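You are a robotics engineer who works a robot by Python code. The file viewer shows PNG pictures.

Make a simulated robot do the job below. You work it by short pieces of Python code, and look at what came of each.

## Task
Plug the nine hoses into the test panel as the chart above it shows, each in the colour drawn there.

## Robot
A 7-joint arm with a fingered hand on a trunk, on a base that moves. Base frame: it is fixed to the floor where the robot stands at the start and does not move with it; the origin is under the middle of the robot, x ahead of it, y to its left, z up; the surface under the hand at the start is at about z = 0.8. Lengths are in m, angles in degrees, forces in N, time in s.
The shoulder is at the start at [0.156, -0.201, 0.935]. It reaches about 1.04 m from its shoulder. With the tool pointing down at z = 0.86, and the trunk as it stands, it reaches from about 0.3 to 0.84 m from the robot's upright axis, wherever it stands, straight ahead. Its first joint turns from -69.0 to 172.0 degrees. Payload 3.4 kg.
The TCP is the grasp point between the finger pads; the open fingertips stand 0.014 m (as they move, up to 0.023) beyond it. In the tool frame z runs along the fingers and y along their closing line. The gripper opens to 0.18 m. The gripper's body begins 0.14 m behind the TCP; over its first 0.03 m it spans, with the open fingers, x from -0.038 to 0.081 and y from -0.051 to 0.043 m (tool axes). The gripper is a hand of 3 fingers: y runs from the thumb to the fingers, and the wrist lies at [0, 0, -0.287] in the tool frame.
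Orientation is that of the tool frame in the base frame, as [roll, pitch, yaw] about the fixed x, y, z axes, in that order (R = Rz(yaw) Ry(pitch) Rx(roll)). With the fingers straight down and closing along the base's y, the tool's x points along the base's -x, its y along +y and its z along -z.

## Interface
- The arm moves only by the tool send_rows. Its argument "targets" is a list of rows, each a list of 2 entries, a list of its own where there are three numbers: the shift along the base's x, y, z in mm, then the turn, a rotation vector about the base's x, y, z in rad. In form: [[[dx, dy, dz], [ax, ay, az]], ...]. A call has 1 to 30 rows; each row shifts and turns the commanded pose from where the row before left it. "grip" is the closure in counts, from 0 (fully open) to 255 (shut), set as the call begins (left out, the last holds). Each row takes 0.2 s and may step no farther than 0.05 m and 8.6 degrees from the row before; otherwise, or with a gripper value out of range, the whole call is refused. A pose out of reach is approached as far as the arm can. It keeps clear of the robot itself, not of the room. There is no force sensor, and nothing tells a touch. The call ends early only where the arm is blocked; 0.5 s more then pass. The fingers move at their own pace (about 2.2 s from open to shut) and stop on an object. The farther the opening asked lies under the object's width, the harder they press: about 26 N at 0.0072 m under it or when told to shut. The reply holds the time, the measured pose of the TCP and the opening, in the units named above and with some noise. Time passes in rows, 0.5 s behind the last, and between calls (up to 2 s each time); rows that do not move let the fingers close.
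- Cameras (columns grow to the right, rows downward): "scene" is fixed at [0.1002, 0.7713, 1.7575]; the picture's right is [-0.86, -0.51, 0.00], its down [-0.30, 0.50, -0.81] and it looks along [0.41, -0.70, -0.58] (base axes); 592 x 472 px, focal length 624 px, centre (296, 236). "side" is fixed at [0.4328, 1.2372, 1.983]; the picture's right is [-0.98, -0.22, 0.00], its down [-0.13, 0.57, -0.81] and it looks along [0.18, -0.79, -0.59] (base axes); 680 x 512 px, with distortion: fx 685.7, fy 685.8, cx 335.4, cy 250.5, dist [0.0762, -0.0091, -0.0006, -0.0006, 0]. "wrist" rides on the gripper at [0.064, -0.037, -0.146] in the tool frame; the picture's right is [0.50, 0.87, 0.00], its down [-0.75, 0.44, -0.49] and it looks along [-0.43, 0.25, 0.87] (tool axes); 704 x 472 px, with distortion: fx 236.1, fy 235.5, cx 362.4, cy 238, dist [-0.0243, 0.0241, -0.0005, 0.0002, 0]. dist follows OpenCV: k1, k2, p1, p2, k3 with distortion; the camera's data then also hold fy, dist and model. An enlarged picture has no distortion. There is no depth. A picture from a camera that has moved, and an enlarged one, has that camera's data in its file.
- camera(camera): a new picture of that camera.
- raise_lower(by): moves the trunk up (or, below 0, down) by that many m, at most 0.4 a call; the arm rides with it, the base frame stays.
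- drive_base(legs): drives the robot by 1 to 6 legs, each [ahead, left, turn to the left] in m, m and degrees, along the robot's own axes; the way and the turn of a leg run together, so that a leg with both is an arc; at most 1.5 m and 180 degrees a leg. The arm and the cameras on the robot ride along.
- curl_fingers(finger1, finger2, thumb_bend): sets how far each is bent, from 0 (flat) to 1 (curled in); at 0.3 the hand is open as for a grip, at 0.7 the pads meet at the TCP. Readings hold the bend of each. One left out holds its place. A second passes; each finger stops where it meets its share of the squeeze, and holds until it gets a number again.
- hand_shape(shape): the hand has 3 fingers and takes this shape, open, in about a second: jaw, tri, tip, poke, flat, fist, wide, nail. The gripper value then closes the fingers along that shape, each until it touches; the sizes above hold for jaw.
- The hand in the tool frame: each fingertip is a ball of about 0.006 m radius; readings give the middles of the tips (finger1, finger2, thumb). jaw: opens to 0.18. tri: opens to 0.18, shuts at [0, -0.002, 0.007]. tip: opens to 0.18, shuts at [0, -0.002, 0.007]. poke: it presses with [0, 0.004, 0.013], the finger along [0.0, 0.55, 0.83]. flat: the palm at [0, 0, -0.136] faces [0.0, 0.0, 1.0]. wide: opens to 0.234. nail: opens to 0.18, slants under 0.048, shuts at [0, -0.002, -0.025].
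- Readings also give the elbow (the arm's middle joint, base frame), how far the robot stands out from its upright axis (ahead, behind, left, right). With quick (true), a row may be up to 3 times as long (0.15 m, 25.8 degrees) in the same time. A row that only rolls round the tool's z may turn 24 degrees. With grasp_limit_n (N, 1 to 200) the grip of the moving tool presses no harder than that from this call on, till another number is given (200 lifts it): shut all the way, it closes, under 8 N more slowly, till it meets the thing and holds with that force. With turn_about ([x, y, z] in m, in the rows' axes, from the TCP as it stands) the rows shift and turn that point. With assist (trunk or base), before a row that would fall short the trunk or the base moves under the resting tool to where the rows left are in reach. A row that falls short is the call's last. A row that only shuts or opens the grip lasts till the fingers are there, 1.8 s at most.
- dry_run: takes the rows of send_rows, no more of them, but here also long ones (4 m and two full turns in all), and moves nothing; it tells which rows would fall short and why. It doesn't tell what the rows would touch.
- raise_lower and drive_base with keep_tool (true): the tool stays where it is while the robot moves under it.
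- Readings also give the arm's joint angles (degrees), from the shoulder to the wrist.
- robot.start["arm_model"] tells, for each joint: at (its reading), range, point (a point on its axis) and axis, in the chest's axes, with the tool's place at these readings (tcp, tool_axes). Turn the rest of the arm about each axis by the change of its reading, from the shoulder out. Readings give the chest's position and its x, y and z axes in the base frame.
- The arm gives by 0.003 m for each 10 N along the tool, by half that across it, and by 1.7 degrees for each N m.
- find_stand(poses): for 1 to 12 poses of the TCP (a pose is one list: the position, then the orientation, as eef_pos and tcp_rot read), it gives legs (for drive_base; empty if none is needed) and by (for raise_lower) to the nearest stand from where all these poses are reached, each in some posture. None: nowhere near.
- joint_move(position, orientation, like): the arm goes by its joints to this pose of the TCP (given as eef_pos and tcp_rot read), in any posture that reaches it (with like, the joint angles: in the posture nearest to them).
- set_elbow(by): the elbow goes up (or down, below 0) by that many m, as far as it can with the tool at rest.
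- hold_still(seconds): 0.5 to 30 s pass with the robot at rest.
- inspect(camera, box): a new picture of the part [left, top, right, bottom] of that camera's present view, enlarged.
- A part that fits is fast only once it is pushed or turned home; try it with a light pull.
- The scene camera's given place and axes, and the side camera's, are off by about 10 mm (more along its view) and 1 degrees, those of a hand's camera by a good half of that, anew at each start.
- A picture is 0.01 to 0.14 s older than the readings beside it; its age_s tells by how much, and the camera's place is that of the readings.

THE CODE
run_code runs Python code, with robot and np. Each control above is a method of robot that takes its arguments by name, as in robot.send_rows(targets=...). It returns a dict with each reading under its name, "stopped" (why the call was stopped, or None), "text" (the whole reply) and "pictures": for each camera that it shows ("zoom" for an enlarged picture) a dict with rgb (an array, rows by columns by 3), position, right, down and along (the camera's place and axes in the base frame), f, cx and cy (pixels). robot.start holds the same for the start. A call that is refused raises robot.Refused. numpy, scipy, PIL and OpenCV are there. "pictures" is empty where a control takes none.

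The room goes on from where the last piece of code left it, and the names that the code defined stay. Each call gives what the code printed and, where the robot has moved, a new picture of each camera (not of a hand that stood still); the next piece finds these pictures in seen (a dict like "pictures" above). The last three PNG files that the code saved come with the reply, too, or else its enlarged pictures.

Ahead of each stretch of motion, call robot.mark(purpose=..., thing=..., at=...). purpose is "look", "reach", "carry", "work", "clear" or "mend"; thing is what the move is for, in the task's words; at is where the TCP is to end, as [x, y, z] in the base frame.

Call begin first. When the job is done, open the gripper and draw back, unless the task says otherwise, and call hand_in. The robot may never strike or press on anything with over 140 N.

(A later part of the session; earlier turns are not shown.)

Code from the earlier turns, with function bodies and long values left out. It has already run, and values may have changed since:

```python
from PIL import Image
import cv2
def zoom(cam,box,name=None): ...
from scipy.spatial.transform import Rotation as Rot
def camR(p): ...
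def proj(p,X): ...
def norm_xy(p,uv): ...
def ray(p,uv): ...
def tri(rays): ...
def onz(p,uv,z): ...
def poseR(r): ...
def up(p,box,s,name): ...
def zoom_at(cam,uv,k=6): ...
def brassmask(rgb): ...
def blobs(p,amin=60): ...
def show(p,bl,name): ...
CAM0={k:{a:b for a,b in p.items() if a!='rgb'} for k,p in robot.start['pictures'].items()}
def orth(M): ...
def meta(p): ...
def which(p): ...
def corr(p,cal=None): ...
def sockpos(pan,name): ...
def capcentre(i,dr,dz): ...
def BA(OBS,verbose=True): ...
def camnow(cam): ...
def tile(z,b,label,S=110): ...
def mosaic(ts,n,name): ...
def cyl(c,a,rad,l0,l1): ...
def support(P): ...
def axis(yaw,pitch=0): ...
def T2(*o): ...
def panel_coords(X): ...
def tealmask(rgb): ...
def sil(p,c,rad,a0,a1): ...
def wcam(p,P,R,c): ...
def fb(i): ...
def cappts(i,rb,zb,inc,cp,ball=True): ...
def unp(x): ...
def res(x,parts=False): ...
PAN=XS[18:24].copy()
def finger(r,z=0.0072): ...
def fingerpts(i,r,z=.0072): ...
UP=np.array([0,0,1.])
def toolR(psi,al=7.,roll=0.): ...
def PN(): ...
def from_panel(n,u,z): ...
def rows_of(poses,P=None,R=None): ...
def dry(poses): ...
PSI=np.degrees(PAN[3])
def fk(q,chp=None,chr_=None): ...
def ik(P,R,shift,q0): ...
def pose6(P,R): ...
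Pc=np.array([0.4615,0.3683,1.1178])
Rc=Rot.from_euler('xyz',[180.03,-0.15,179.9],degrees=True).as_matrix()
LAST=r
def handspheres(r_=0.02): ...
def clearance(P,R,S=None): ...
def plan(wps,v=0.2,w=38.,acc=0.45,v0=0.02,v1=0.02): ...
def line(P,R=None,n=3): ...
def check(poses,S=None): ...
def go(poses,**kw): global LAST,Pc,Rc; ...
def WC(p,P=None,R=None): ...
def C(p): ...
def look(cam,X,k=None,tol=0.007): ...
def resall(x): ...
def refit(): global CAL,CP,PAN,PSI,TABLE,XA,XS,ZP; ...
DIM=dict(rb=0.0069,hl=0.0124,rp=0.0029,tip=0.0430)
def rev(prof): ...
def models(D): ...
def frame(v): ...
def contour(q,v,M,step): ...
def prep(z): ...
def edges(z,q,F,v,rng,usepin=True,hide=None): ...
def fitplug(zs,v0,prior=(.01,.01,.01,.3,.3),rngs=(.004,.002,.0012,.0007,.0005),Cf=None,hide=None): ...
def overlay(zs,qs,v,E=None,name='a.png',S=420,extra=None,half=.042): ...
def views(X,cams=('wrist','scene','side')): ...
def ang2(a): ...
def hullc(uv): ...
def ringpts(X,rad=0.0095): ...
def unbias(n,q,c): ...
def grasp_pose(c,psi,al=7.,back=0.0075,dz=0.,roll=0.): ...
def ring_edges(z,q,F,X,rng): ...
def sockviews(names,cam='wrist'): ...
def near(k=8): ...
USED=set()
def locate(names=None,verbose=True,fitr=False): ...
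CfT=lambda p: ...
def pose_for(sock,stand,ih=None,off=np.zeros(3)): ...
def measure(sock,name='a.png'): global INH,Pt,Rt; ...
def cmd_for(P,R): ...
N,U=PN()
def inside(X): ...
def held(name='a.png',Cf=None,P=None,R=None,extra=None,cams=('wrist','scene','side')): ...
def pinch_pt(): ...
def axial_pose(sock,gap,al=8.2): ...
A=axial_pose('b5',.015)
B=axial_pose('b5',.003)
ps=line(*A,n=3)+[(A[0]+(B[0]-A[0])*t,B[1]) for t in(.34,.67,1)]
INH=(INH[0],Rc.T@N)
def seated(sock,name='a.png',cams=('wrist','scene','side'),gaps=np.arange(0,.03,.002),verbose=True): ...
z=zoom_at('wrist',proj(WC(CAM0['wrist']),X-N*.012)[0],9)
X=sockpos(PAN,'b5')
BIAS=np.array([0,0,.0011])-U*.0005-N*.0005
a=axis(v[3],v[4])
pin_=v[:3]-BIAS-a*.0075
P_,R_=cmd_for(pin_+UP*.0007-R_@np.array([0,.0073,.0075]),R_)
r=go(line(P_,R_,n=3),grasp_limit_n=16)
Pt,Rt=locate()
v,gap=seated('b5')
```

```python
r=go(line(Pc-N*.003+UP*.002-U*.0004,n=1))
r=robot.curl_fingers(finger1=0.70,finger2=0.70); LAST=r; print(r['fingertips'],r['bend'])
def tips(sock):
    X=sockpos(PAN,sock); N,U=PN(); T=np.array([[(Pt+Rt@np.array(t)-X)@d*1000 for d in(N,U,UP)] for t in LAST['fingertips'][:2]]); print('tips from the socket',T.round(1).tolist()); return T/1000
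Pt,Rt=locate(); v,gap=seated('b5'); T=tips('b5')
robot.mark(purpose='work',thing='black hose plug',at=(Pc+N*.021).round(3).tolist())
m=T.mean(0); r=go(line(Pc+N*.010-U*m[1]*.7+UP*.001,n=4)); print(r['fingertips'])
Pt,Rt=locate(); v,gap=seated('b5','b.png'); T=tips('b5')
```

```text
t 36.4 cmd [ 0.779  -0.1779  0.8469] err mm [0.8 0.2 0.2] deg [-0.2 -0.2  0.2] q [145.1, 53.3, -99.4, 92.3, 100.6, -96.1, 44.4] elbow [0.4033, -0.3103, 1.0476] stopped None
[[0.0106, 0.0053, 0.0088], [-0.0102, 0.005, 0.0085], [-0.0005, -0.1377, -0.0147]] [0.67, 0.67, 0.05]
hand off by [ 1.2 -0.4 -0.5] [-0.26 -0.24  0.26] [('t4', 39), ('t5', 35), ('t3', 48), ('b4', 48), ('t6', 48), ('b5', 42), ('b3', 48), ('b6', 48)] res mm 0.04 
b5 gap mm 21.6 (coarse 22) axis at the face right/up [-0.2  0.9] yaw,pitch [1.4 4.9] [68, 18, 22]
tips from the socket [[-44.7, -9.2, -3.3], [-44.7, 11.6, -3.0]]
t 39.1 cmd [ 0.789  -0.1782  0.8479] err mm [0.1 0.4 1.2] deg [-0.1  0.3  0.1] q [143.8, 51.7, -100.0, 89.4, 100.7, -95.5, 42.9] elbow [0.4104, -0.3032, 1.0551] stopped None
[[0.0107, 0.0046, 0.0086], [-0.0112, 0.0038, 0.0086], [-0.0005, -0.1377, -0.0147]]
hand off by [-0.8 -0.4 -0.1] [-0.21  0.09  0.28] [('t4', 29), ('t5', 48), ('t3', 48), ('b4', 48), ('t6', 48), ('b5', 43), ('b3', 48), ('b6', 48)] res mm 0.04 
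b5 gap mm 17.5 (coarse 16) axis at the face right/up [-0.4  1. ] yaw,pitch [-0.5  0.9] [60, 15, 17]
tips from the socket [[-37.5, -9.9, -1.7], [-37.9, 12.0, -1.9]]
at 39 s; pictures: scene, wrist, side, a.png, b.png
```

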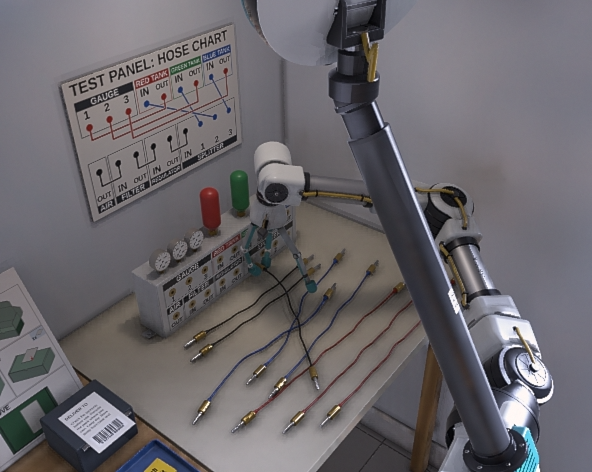

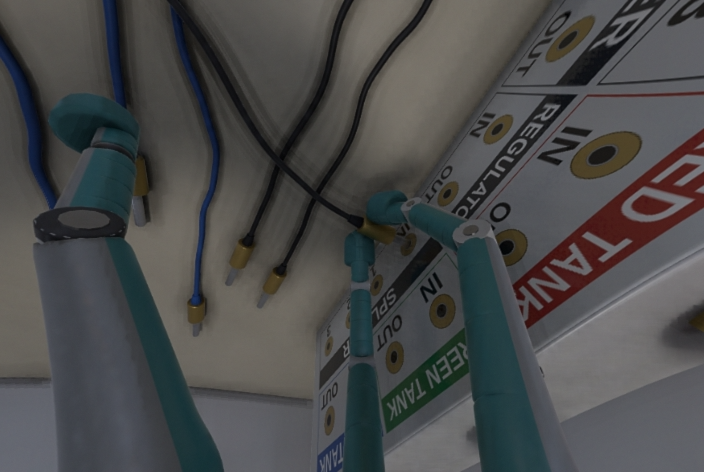

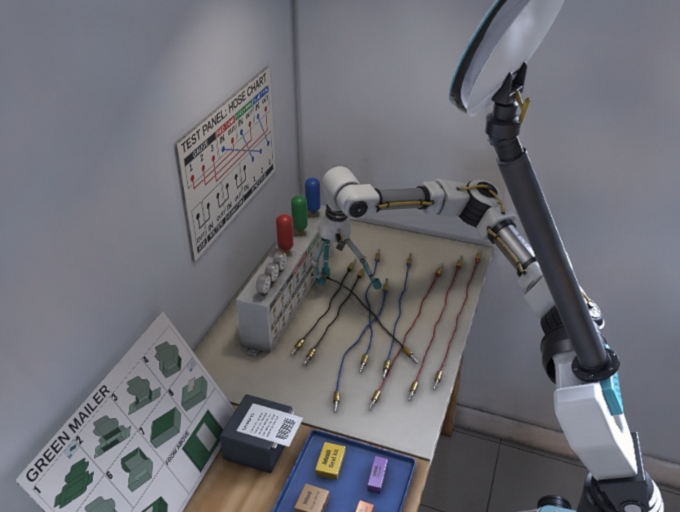

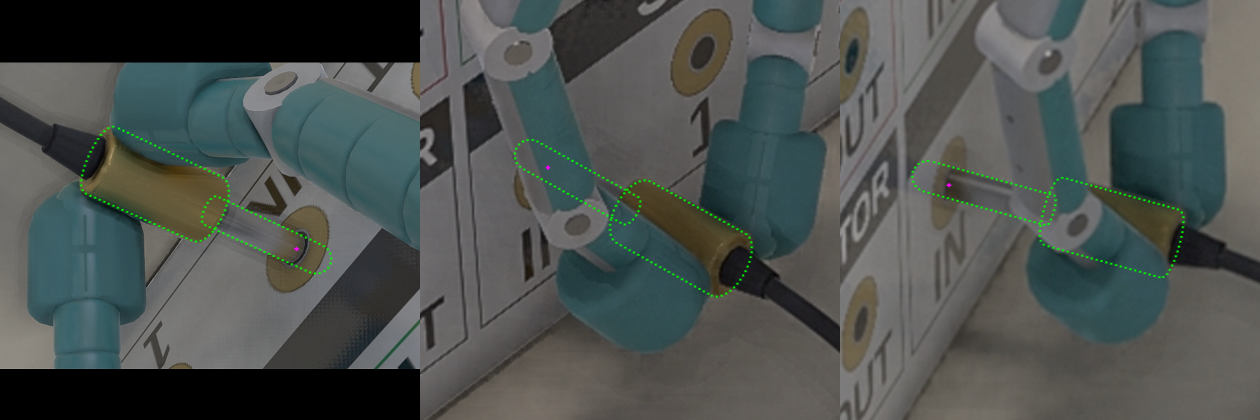

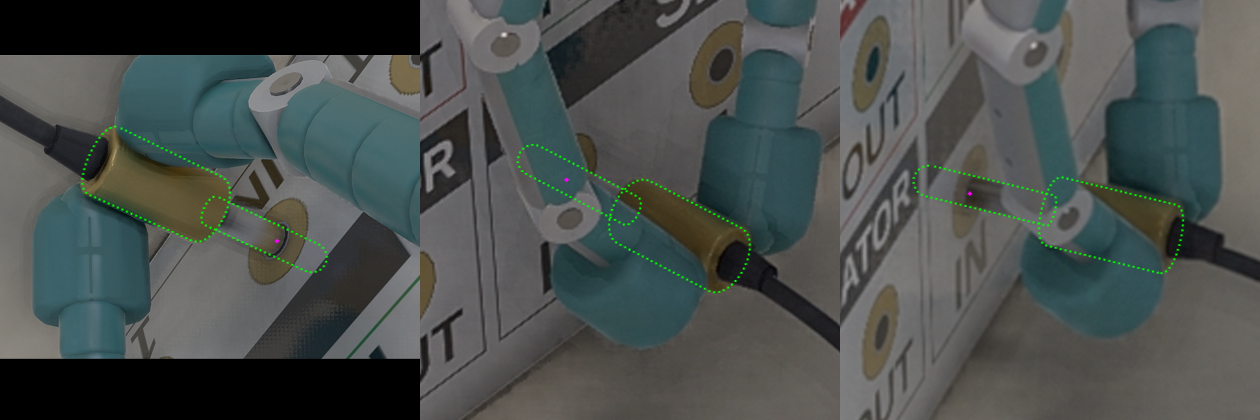

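```python
r=go([(Pc,Rc)]*2,grasp_limit_n=200); print(r['fingertips'])
r=robot.curl_fingers(finger1=0.70,finger2=0.70); LAST=r; print(r['fingertips'],r['bend'])
def about(dP,dal=0.,n=4):
    "shift the pinch point by dP while tilting back about it"
    p=np.mean(LAST['fingertips'][:2],0); R=Rot.from_rotvec(PN()[1]*np.radians(dal)).as_matrix()@Rc
    return line(Pc+Rc@p+dP-R@p,R,n)
ps=about(N*.013+UP*.0015-U*.0007,2.,5); print(np.degrees(np.arcsin(ps[-1][1][2,1])))
r=go(ps); print(r['fingertips'])
Pt,Rt=locate(); v,gap=seated('b5'); T=tips('b5')
```

```text
t 39.6 cmd [ 0.789  -0.1782  0.8479] err mm [-0.   0.4  1.4] deg [-0.1  0.3  0.1] q [143.9, 51.7, -100.0, 89.4, 100.7, -95.5, 42.9] elbow [0.4104, -0.3032, 1.0551] stopped None
[[0.0107, 0.0046, 0.0086], [-0.0112, 0.0038, 0.0086], [-0.0005, -0.1377, -0.0147]]
[[0.0107, 0.0046, 0.0086], [-0.01, 0.0047, 0.0076], [-0.0005, -0.1377, -0.0147]] [0.67, 0.68, 0.05]
10.0704248370474
t 41.9 cmd [ 0.8017 -0.179   0.8492] err mm [-4.7  0.1 -0.5] deg [-0.3  0.4  0.3] q [143.4, 51.5, -99.7, 89.3, 99.1, -94.1, 42.7] elbow [0.4096, -0.3018, 1.0522] stopped None
[[0.0115, 0.0011, 0.0081], [-0.01, 0.0005, 0.008], [-0.0005, -0.1377, -0.0147]]
hand off by [-3.7  0.1 -0.7] [-0.24  0.26  0.4 ] [('t4', 20), ('t5', 48), ('t3', 48), ('b4', 48), ('t6', 48), ('b5', 43), ('b3', 48), ('b6', 20), ('t7', 16)] res mm 0.04 
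b5 gap mm 10.7 (coarse 10) axis at the face right/up [-0.   0.5] yaw,pitch [-2.9 -0.2] [47, 17, 6]
tips from the socket [[-31.0, -11.5, -1.0], [-31.2, 10.0, -1.0]]
at 42 s; pictures: scene, wrist, side, a.png
```

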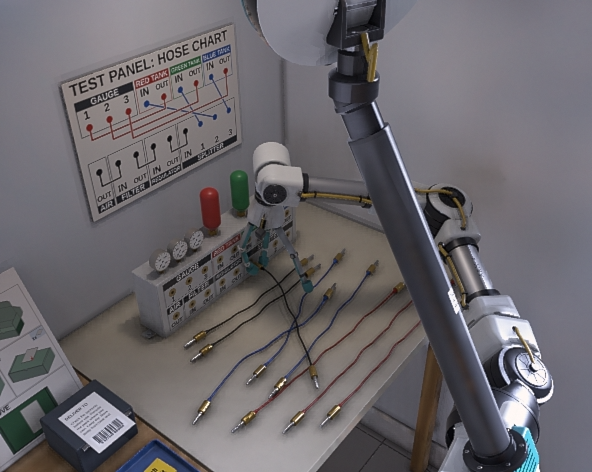

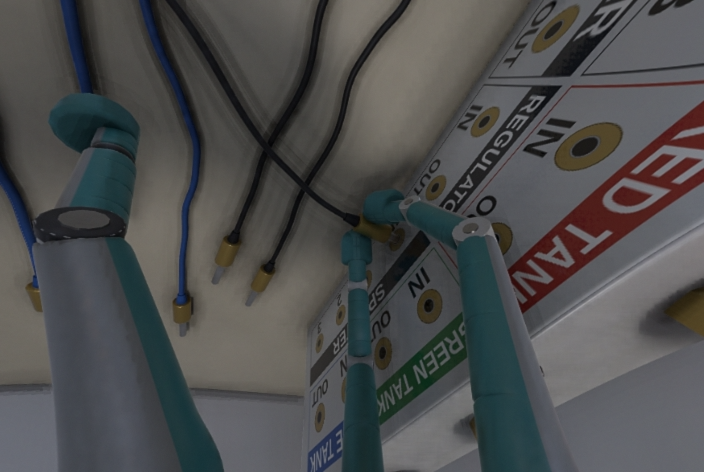

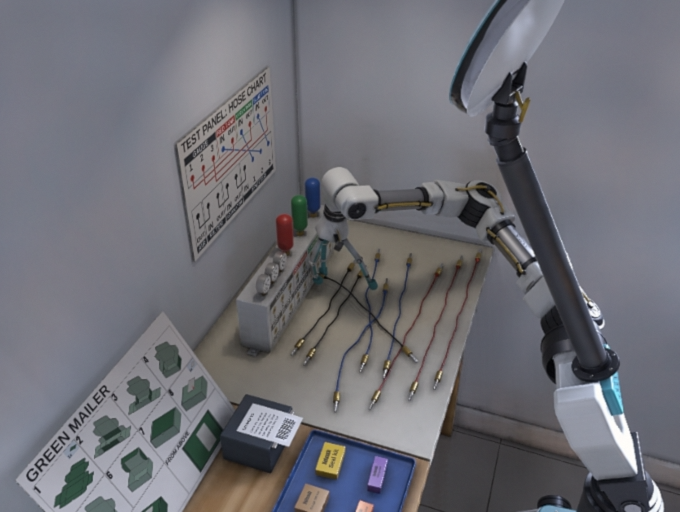

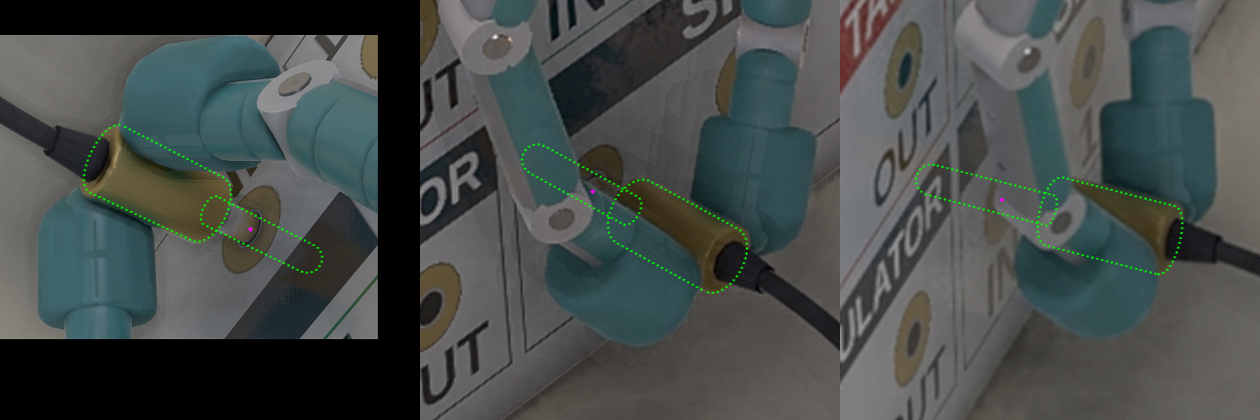

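```python
ps=about(N*.007+UP*.0005+U*.001,1.,3); print(np.round(clearance(*ps[-1],handspheres(.012)),4))
r=go(ps); print(r['fingertips'])
Pt,Rt=locate(); v,gap=seated('b5'); T=tips('b5')
```

```text
[-0.0019  0.029 ]
t 43.0 cmd [ 0.8085 -0.1808  0.8497] err mm [-4.   0.4  0.5] deg [-0.   0.5 -0. ] q [143.1, 51.1, -99.6, 88.2, 98.5, -93.5, 42.3] elbow [0.4156, -0.3031, 1.0513] stopped None
[[0.0124, 0.0002, 0.0075], [-0.0104, 0.0007, 0.0074], [-0.0005, -0.1377, -0.0147]]
hand off by [-2.8  0.2 -0.3] [-0.11  0.53  0.17] [('t4', 18), ('t5', 48), ('t3', 48), ('b4', 48), ('t6', 29), ('b5', 25), ('b3', 48), ('t7', 38)] res mm 0.04 
b5 gap mm 4.3 (coarse 4) axis at the face right/up [0.2 0.6] yaw,pitch [-3.9 -2.3] [32, 14, 4]
tips from the socket [[-24.1, -11.6, 0.3], [-23.3, 11.1, 0.5]]
at 43 s; pictures: scene, wrist, side, a.png
```

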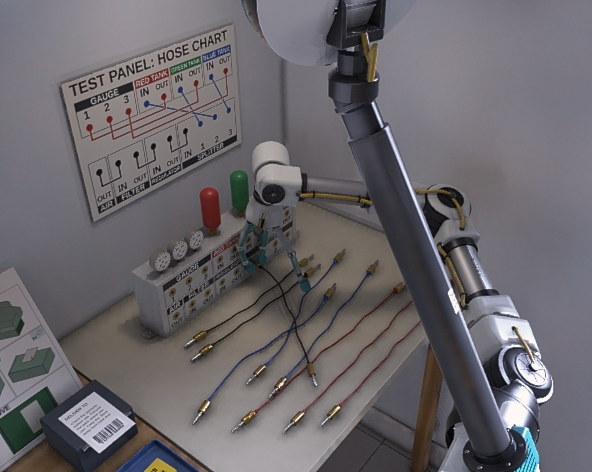

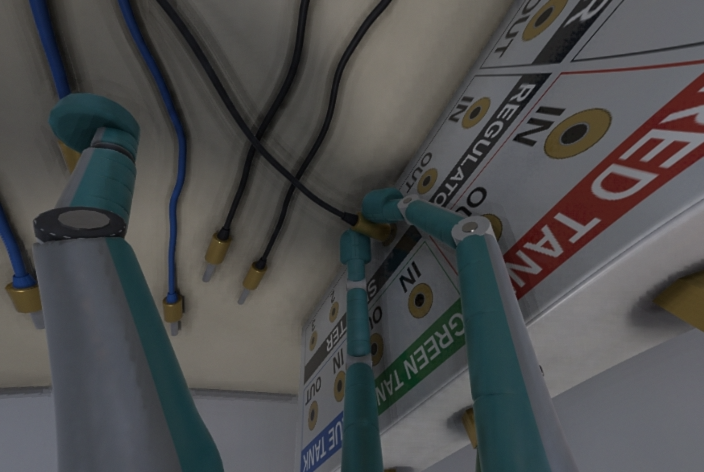

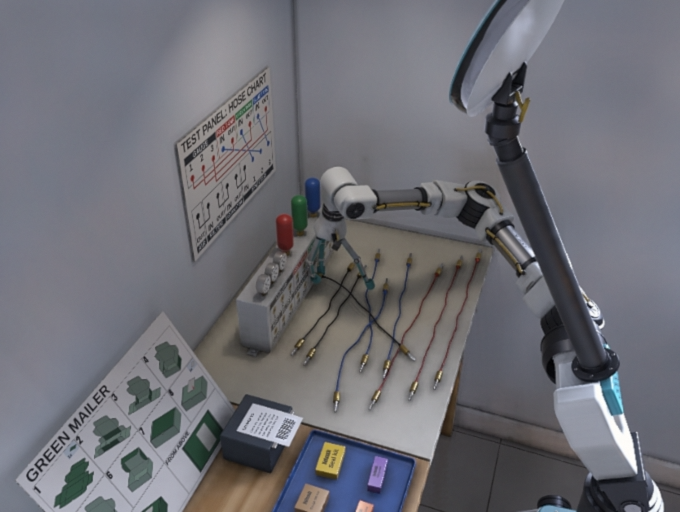

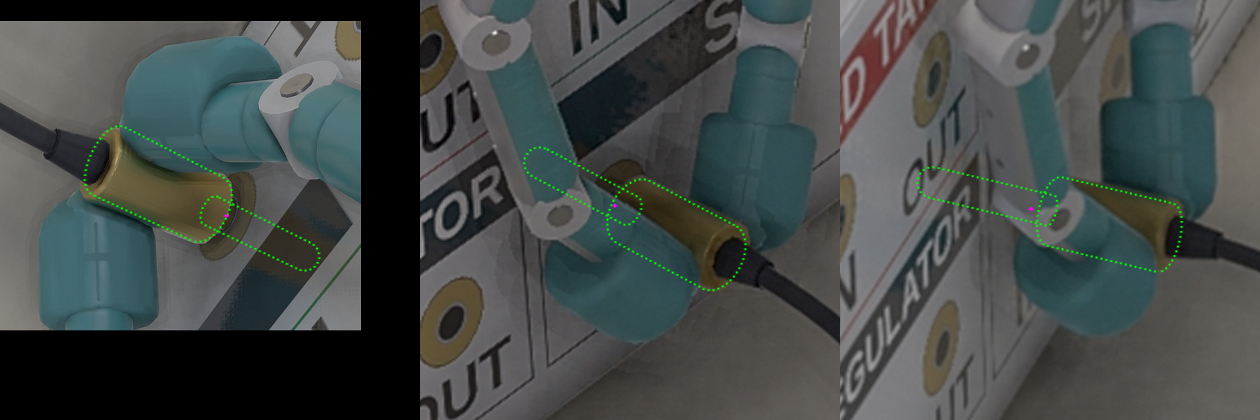

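```python
ps=about(N*.0065-UP*.0003,2.5,3); print(np.round(clearance(*ps[-1],handspheres(.012)),4))
r=go(ps); print(r['fingertips'])
Pt,Rt=locate(); v,gap=seated('b5'); T=tips('b5')
zoom_at('side',proj(corr(CAM0['side']),X+UP*.03)[0],5);
z=zoom_at('side',proj(corr(CAM0['side']),X+UP*.03)[0],6); Image.fromarray(np.clip(255*(z['rgb']/255.)**.7,0,255).astype(np.uint8)).save('b.png')
```

```text
[-0.008   0.0226]
t 44.1 cmd [ 0.8146 -0.1815  0.8493] err mm [-4.3  0.1  1.1] deg [-0.1  0.6  0.3] q [142.8, 52.2, -99.5, 90.2, 96.5, -91.5, 43.0] elbow [0.4127, -0.3077, 1.0462] stopped None
[[0.012, -0.0001, 0.0068], [-0.0107, -0.0012, 0.0072], [-0.0005, -0.1377, -0.0147]]
hand off by [-3.6  0.2 -0.2] [-0.11  0.5   0.35] [('t4', 19), ('t5', 48), ('t3', 48), ('b4', 48), ('t6', 23), ('b5', 18), ('b3', 48), ('t7', 48)] res mm 0.03 
b5 gap mm 0.5 (coarse 2) axis at the face right/up [-0.1  0.4] yaw,pitch [-1.3 -2.2] [19, 12, 4]
tips from the socket [[-18.9, -11.1, 0.8], [-19.5, 11.6, 0.1]]
at 44 s; pictures: scene, wrist, side, a.png, b.png
```

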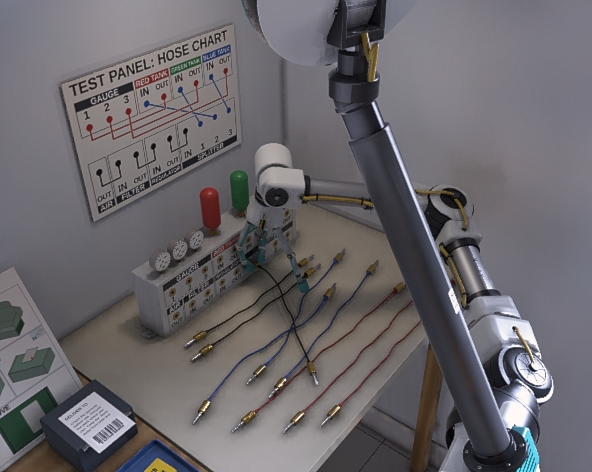

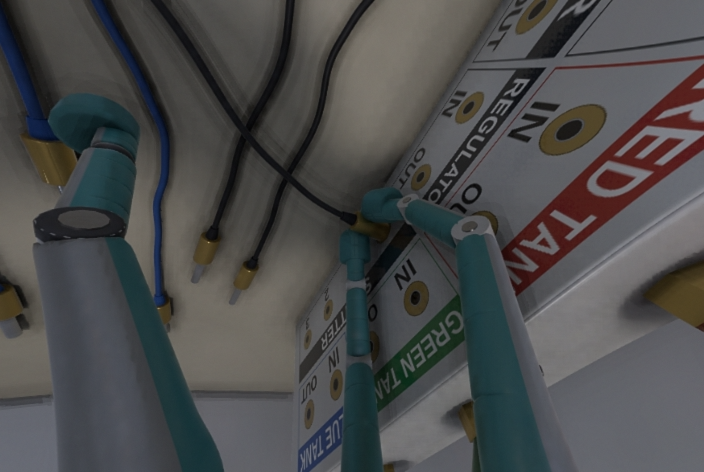

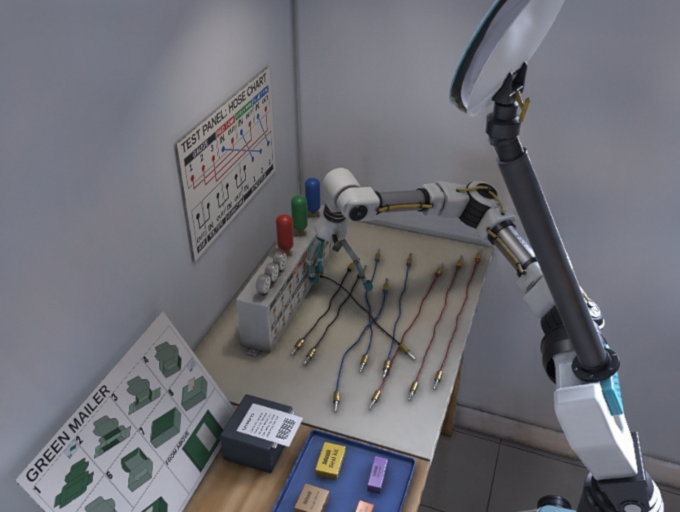

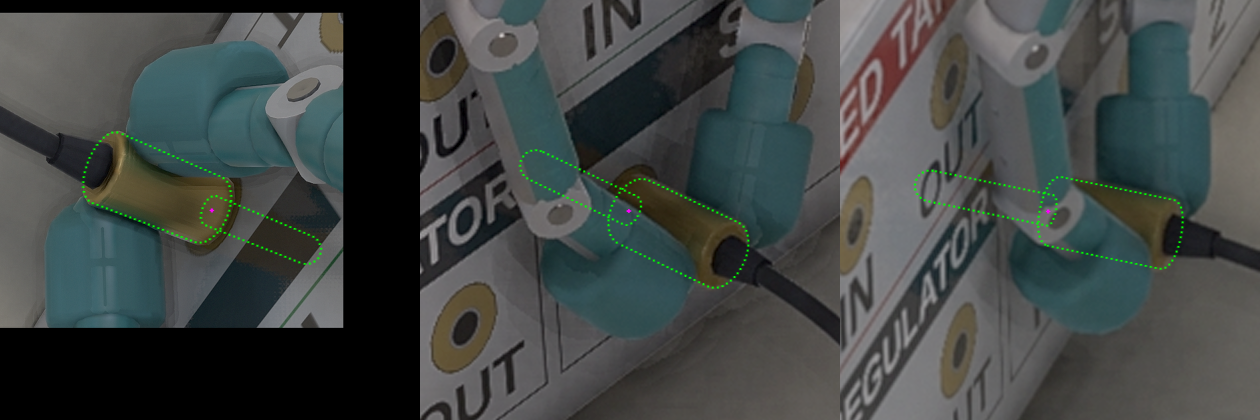

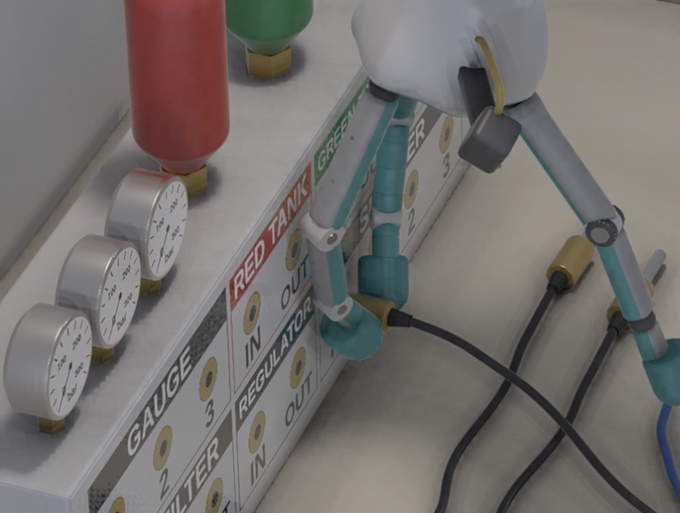

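```python
r=go(about(-N*.012,0,3)); print(r['fingertips'])
Pt,Rt=locate(); v,gap=seated('b5'); T=tips('b5')
zoom('side',[290,250,460,400],'b.png');
```

```text
t 45.0 cmd [ 0.8027 -0.1801  0.8493] err mm [ 0.6 -1.8  0.5] deg [-0.2  0.1  0.4] q [143.1, 53.7, -99.1, 93.1, 96.1, -91.5, 44.4] elbow [0.4019, -0.3137, 1.046] stopped None
[[0.0127, 0.0062, 0.0089], [-0.0101, 0.0055, 0.0076], [-0.0005, -0.1377, -0.0147]]
hand off by [ 0.9 -0.3 -0.7] [-0.19  0.01  0.33] [('t4', 20), ('t5', 48), ('t3', 48), ('b4', 48), ('t6', 34), ('b5', 18), ('b3', 48), ('t7', 32)] res mm 0.04 
b5 gap mm 0.2 (coarse 4) axis at the face right/up [ 0.4 -0.3] yaw,pitch [-5.8 -4.9] [25, 11, 1]
tips from the socket [[-19.7, -12.0, -0.3], [-20.3, 10.8, 0.8]]
at 45 s; pictures: scene, wrist, side, a.png, b.png
```

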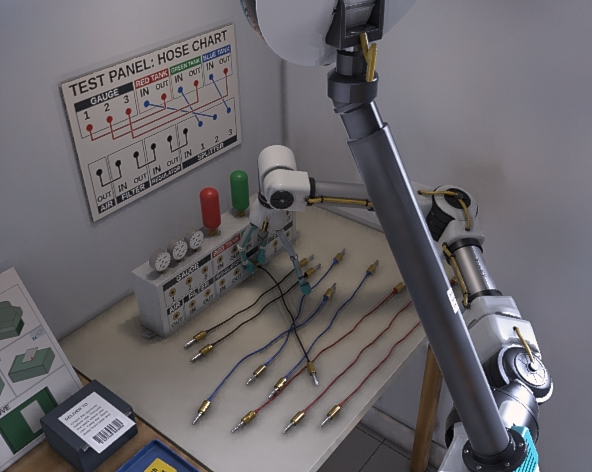

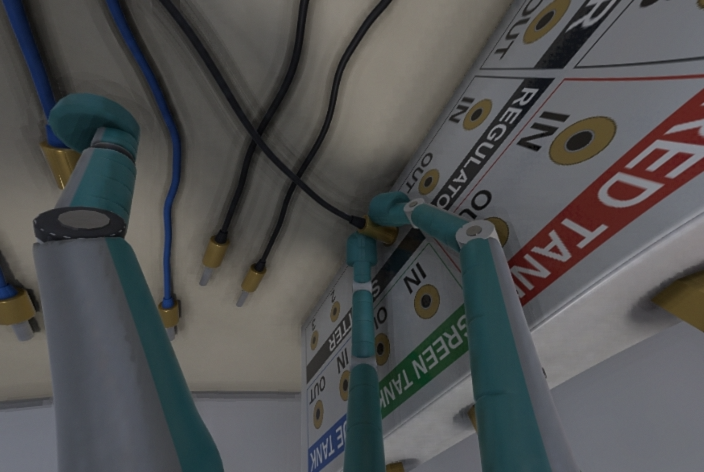

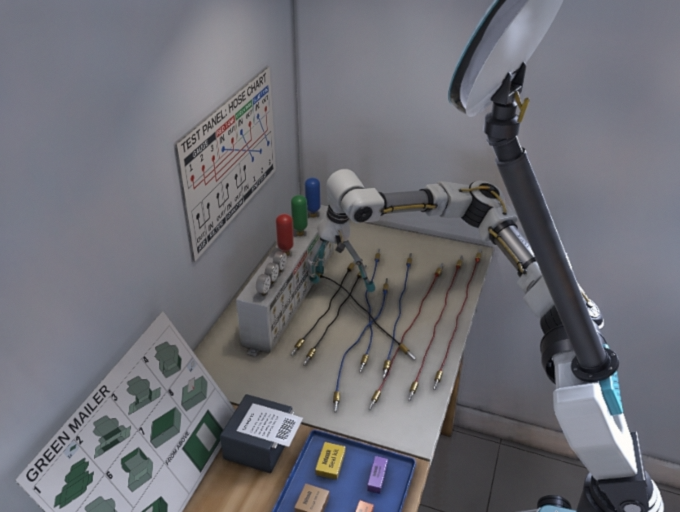

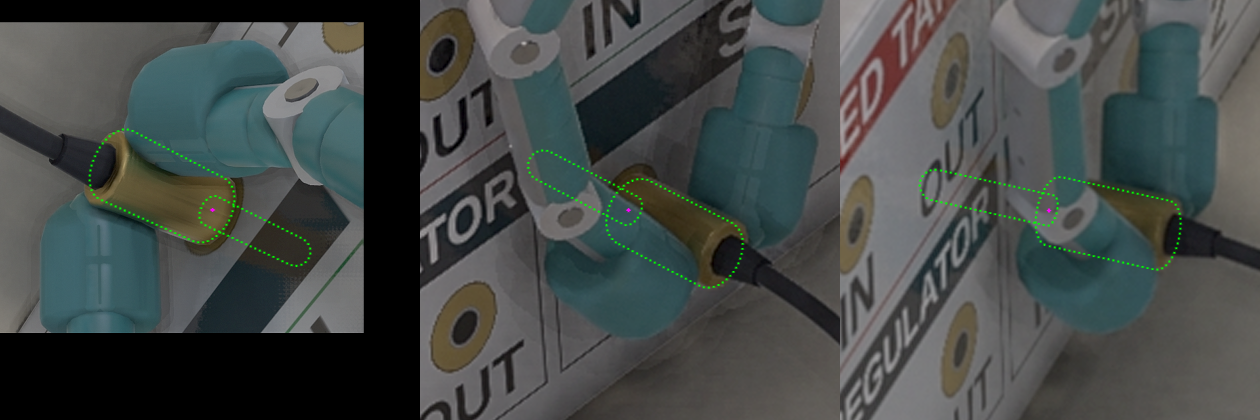

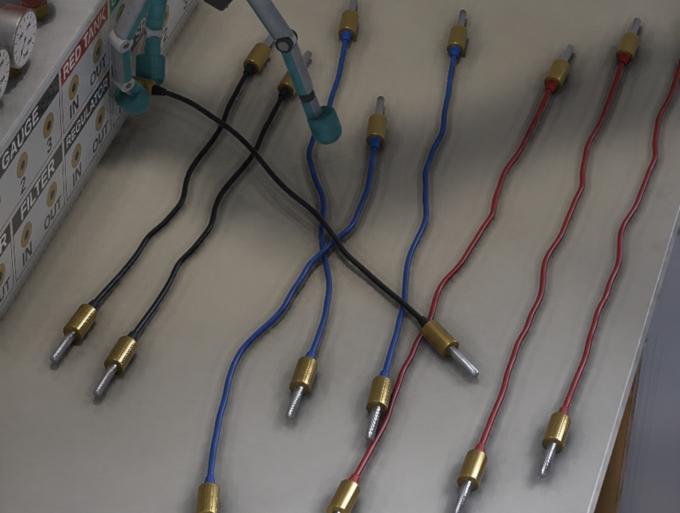

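```python
USED.add('b5'); ZP=0.8075; TABLE=ZP-.007
def findplug(X,psi,name='a.png',cams=('scene','side'),tol=.03,search=True,zprior=.0007,pitch=0.,half=.05):
    "pose of a lying plug near X; psi in degrees, a first guess"
    X=np.r_[X[:2],ZP]
    if search:
        c=[]
        for cam in cams:
            o=look(cam,X,tol=tol)
            if o: c.append((o[1]['a']/(o[0]['f']/np.linalg.norm(X-C(o[0])['position']))**2,onz(C(o[0]),o[1]['c'],ZP)))
        X=max(c,key=lambda t:t[0])[1]
    zs=views(X+axis(np.radians(psi))*.01,cams); best=None
    for d in((-24,-12,0,12,24) if search else(0,)):
        v,E,qs=fitplug(zs,np.r_[X+UP*.0007,np.radians(psi+d),pitch],prior=(.01,.01,zprior,.3,.08),Cf=CfT); n=sum(len(e[0]) for e in E)
        if best is None or n>best[0]: best=(n,v,E,qs)
    n,v,E,qs=best; overlay(zs,qs,v,E,name,half=half)
    print('plug',v[:3].round(4),'panel',panel_coords(v[:3])[:2].round(3),'yaw,pitch',np.degrees(v[3:]).round(1),[len(e[0]) for e in E]); return v
zz=zoom('side',[290,250,460,400]); X=onz(corr(zz),(438,337),ZP); print(X)
v=findplug(X,140)
```

```text
[0.54789394 0.0099681  0.8075    ]
plug [0.5462 0.0119 0.808 ] panel [-0.306  0.08 ] yaw,pitch [135.2  -0.6] [97, 84]
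at 45 s; pictures: a.png
```

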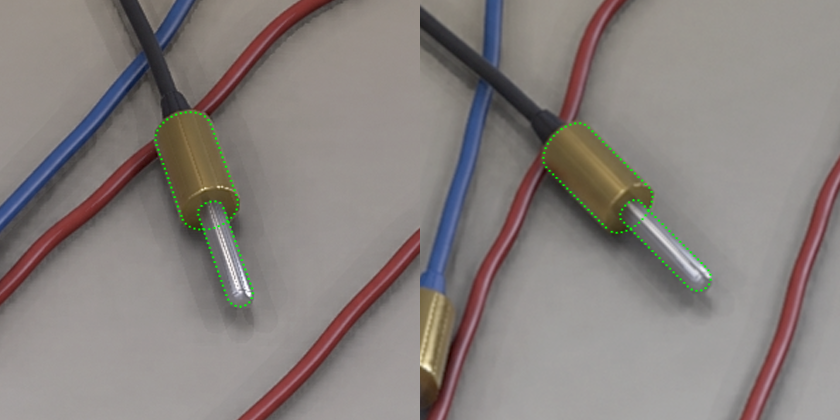

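```python
def topimg(z,c,psi,half=.04,S=420,zz=None):
    q=CfT(z); F=axis(np.radians(psi)); L=np.cross(UP,F); g=(np.arange(S)+.5)/S*2*half-half; A,B=np.meshgrid(g,g)
    X=np.r_[c[:2],TABLE+.002 if zz is None else zz]+(-B)[...,None]*F+(-A)[...,None]*L
    uv=proj(q,X.reshape(-1,3)).reshape(S,S,2).astype(np.float32); im=cv2.remap(z['rgb'],uv[...,0],uv[...,1],cv2.INTER_LINEAR)
    return np.clip(255*(im/255.)**.8,0,255).astype(np.uint8)
def topview(v,G=None,name='b.png',cams=('scene','side'),ropen=.0195,half=.04,S=420,k=6):
    psi=np.degrees(v[3]); G=G or grasp_pose(np.r_[v[:2],ZP],psi); F=axis(v[3]); L=np.cross(UP,F); ts=[]
    for cam in cams:
        p=C(CAM0[cam]); z=zoom_at(cam,proj(p,v[:3])[0],k if cam!='wrist' else 4); im=topimg(z,v[:3],psi,half,S); s=S/(2*half)
        T=lambda X:(int(S/2-(X-v[:3])@L*s),int(S/2-(X-v[:3])@F*s))
        for i in(0,1):
            for r_,col in((ropen,(255,255,0)),(.0145,(0,255,0))): cv2.circle(im,T(G[0]+G[1]@(fb(i)[0]*r_+[0,0,.0075])),int(.006*s),col,1,cv2.LINE_AA)
        cv2.circle(im,T(G[0]+G[1]@np.array([0,-.1377,-.0147])),int(.006*s),(255,0,255),1,cv2.LINE_AA)
        cv2.rectangle(im,T(v[:3]+F*.013+L*.007),T(v[:3]-F*.013-L*.007),(0,255,255),1); ts.append(im)
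    mosaic(ts,len(ts),name)
topview(v,name='a.png'); topview(v,name='b.png',half=.17,k=3,S=520)
```

```text
at 45 s; pictures: a.png, b.png
```

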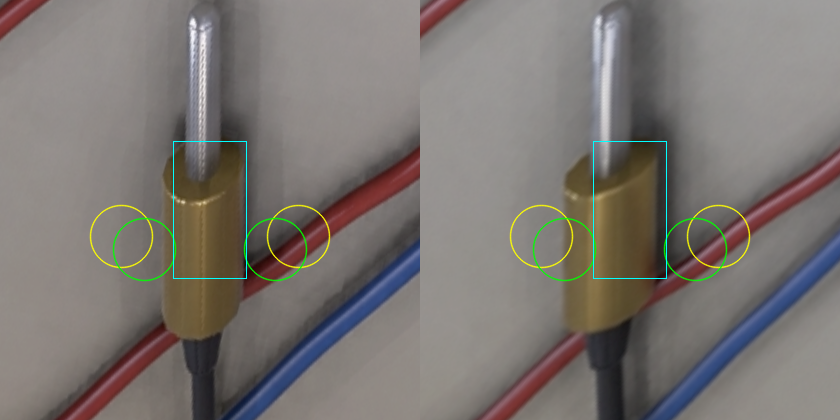

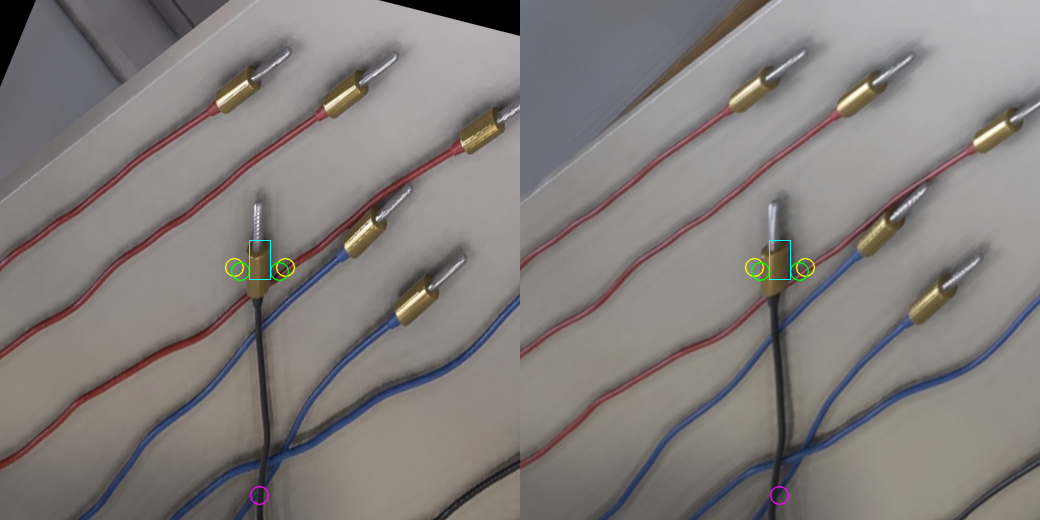

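```python
PV=v.copy(); GA=dict(al=3.,roll=-8.,dz=.001)
G=grasp_pose(np.r_[v[:2],ZP],np.degrees(v[3]),**GA)
ps=plan([(Pc-N*.022+UP*.016,Rc),(from_panel(-.14,.19,.885),toolR(35,6)),(from_panel(-.26,.11,.875),toolR(112,4,-5)),(G[0]+UP*.022,G[1])],w=42)
if check(ps):
    robot.mark(purpose='clear',thing='black hose plug',at=(Pc-N*.022+UP*.016).round(3).tolist())
    r=robot.curl_fingers(finger1=0.645,finger2=0.645); print(r['fingertips'])
    robot.mark(purpose='reach',thing='black hose plug',at=G[0].round(3).tolist())
    go(ps,grasp_limit_n=14)
    Pt,Rt=locate()
    v=findplug(PV[:3],np.degrees(PV[3]),cams=('wrist','scene','side'),search=False)
    seated('b5','b.png',cams=('scene','side'))
```

```text
rows 20 min clearance panel 0.0107 (row 0) table 0.0162
every row is in reach
[[0.0179, 0.0102, 0.0083], [-0.0183, 0.01, 0.0082], [-0.0005, -0.1377, -0.0147]]
t 50.4 cmd [5.563e-01 5.000e-04 8.382e-01] err mm [-0.8  1.   0.9] deg [0.2 0.2 0. ] q [141.1, 61.6, -80.3, 133.9, 118.5, -94.9, -58.8] elbow [0.3665, -0.3453, 1.0261] stopped None
hand off by [-0.1  0.1 -0.5] [-0.    0.02  0.  ] [('b1', 18)] res mm 0.02 
plug [0.5463 0.0116 0.8076] panel [-0.305  0.08 ] yaw,pitch [135.5  -0.6] [103, 96, 81]
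b5 gap mm -0.1 (coarse 2) axis at the face right/up [-0.2  0.7] yaw,pitch [-0.2 -0.3] [39, 38]
at 50 s; pictures: scene, wrist, side, a.png, b.png
```

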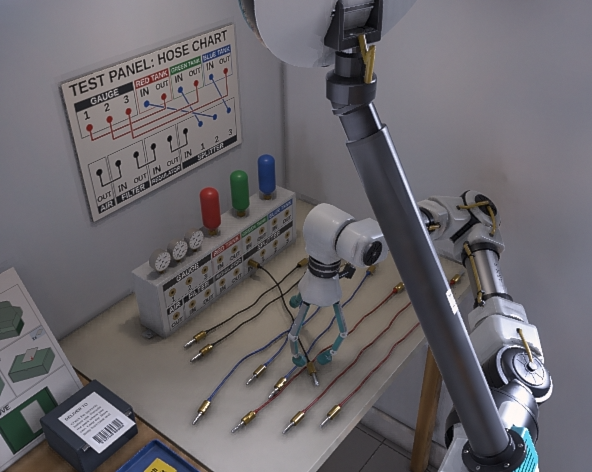

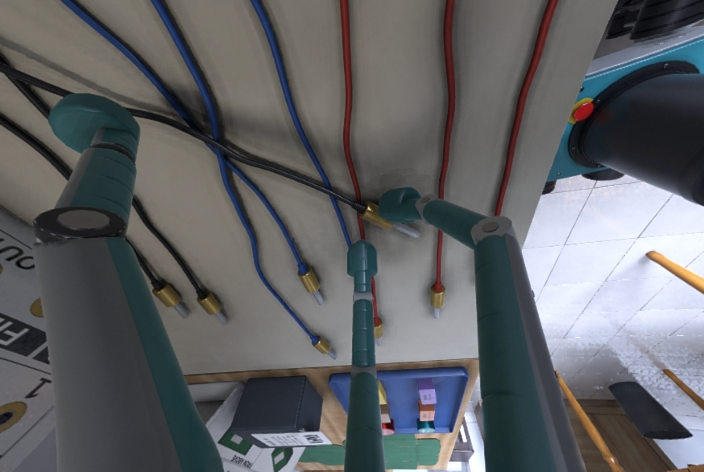

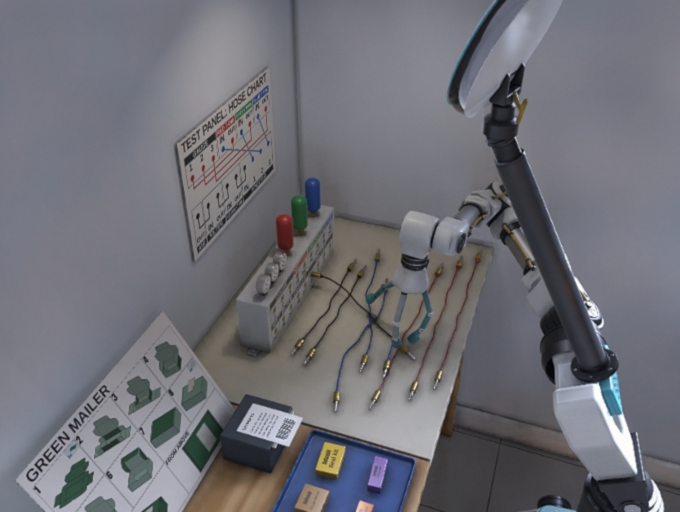

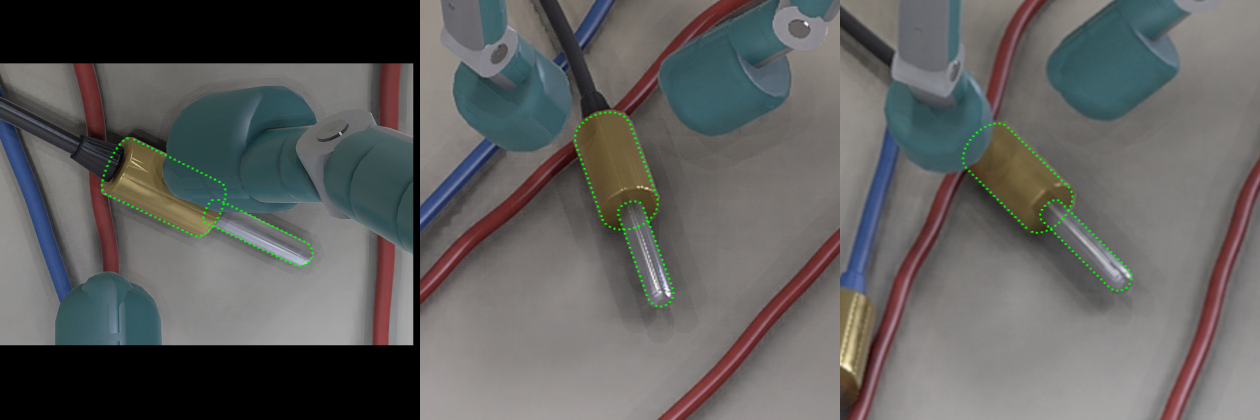

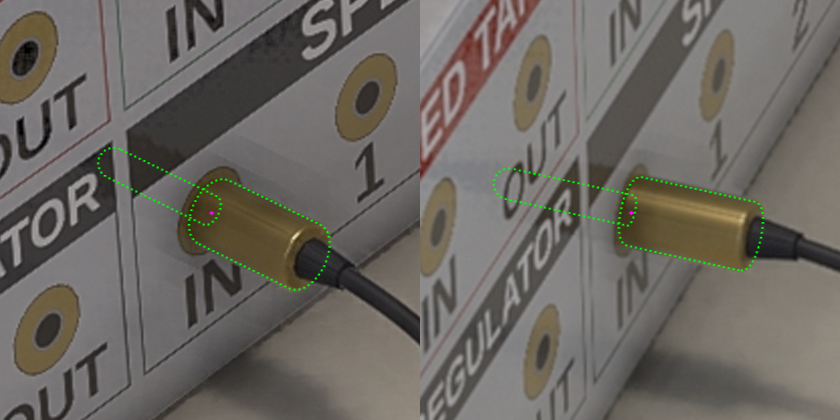

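```python
def pinch(b=0.70):
    global LAST
    r=robot.curl_fingers(finger1=b,finger2=b); LAST=r; t=np.array(r['fingertips'][:2])*1000
    print('tips',t.round(1).tolist(),'apart',np.linalg.norm(t[0]-t[1]).round(1),r['stopped']); return r
def nominal_inh(al):
    a=np.array([0,np.cos(np.radians(al)),np.sin(np.radians(al))]); return np.mean(LAST['fingertips'][:2],0)+a*.0075,a
G=grasp_pose(np.r_[v[:2],ZP],np.degrees(v[3]),**GA); G=cmd_for(*G)
r=go(plan([(G[0]+UP*.01,G[1]),G],v=0.06,v1=0.008,acc=0.2)); print(r['fingertips'])
pinch(); INH=nominal_inh(3); Pt,Rt=Pc.copy(),Rc.copy()
v,ih=held(Cf=CfT,P=Pt,R=Rt)
```

```text
t 51.8 cmd [5.566e-01 2.000e-04 8.168e-01] err mm [ 0.1 -2.2 -0.3] deg [0.3 0.2 0.1] q [140.8, 62.6, -82.7, 135.6, 116.4, -92.8, -59.6] elbow [0.3612, -0.3478, 1.0174] stopped None
[[0.0179, 0.0102, 0.0083], [-0.0183, 0.01, 0.0082], [-0.0005, -0.1377, -0.0147]]
tips [[12.4, 6.4, 9.0], [-10.9, 4.7, 9.3]] apart 23.4 None
held [0.5468 0.0104 0.8075] [134.    0.5] [88, 64, 56] in hand [ 0.9 13.7  9.9] [-0.027  0.998  0.048]
at 53 s; pictures: scene, wrist, side, a.png
```

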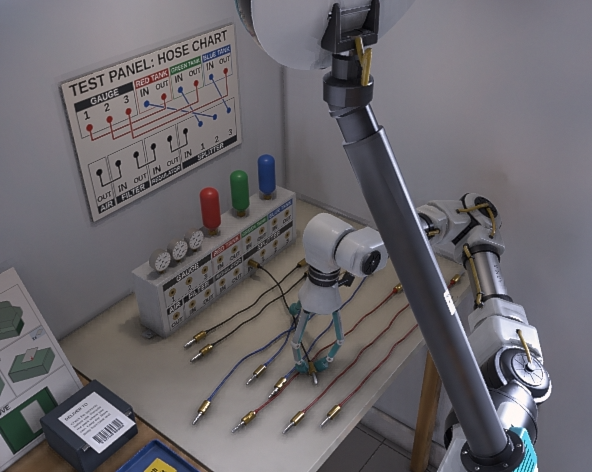

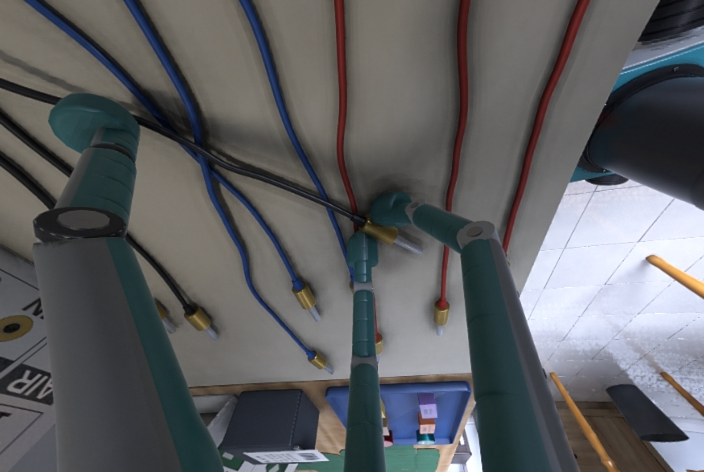

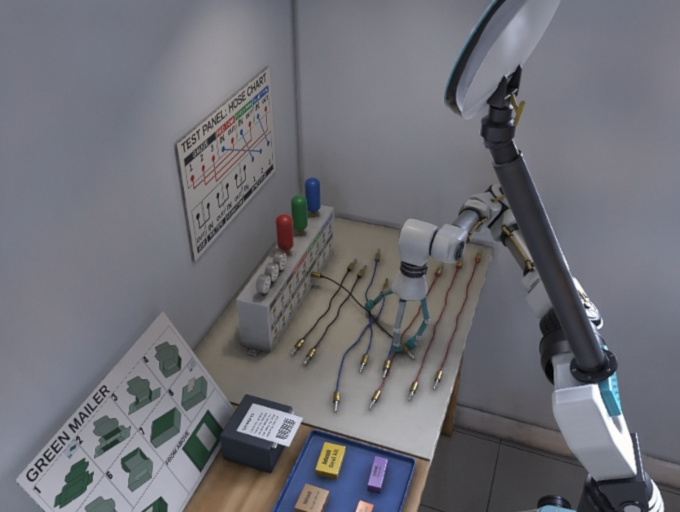

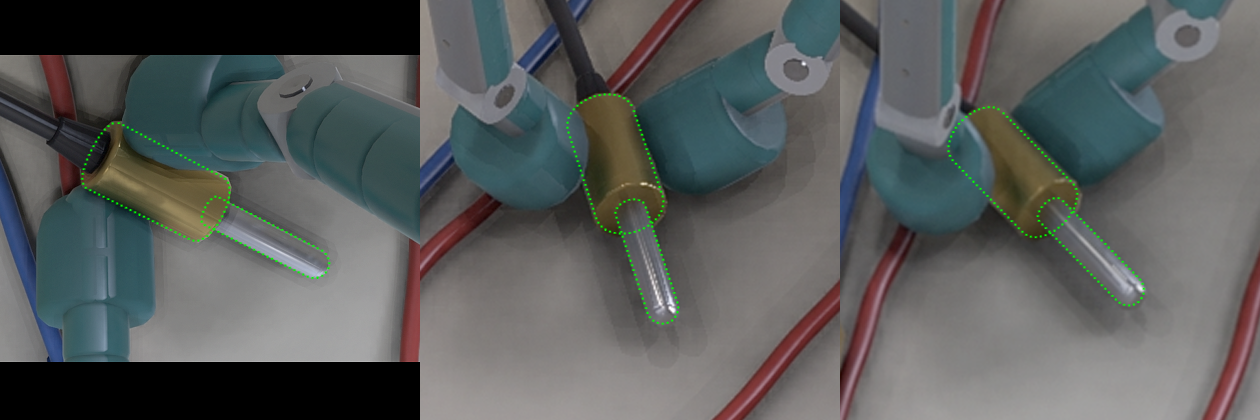

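```python
INH=ih
P_,R_=pose_for('b4',.010,off=UP*.0007); P_=P_-np.array([.0007,-.0003,0])
robot.mark(purpose='carry',thing='black hose plug',at=P_.round(3).tolist())
ps=plan([(Pc+np.array([.004,-.003,.018]),Rc),(from_panel(-.225,.07,.858),toolR(85,3,-3)),(from_panel(-.135,.125,.862),toolR(28,3)),(P_-N*.012+UP*.002,R_),(P_,R_)],v=.14,w=36,v0=.015,acc=.25)
if check(ps):
    r=go(ps); print(r['fingertips'])
    v=measure('b4')
```

```text
rows 24 min clearance panel 0.0290 (row 23) table 0.0025
every row is in reach
t 58.7 cmd [ 0.7698 -0.1282  0.8517] err mm [-0.3 -1.6 -0.1] deg [-0.3 -0.2  0.2] q [146.5, 47.0, -101.9, 89.7, 106.9, -98.1, 46.7] elbow [0.4276, -0.2803, 1.0699] stopped None
[[0.0127, 0.0085, 0.0095], [-0.0099, 0.0064, 0.0088], [-0.0005, -0.1377, -0.0147]]
hand off by [ 0.5 -0.5  0.1] [-0.43 -0.18  0.31] [('t3', 48), ('t4', 26), ('t2', 48), ('t5', 48), ('b3', 39), ('b4', 48), ('b2', 48), ('t6', 14)] res mm 0.04 
held [ 0.7857 -0.1298  0.8411] [-8.4  1.2] [81, 25, 37] in hand [ 0.3 14.8 11.4] [-0.064  0.997  0.032]
tip in/right/up mm [-8.9  2.1  0.3] yaw,pitch [-1.8  1.2]
at 59 s; pictures: scene, wrist, side, a.png
```

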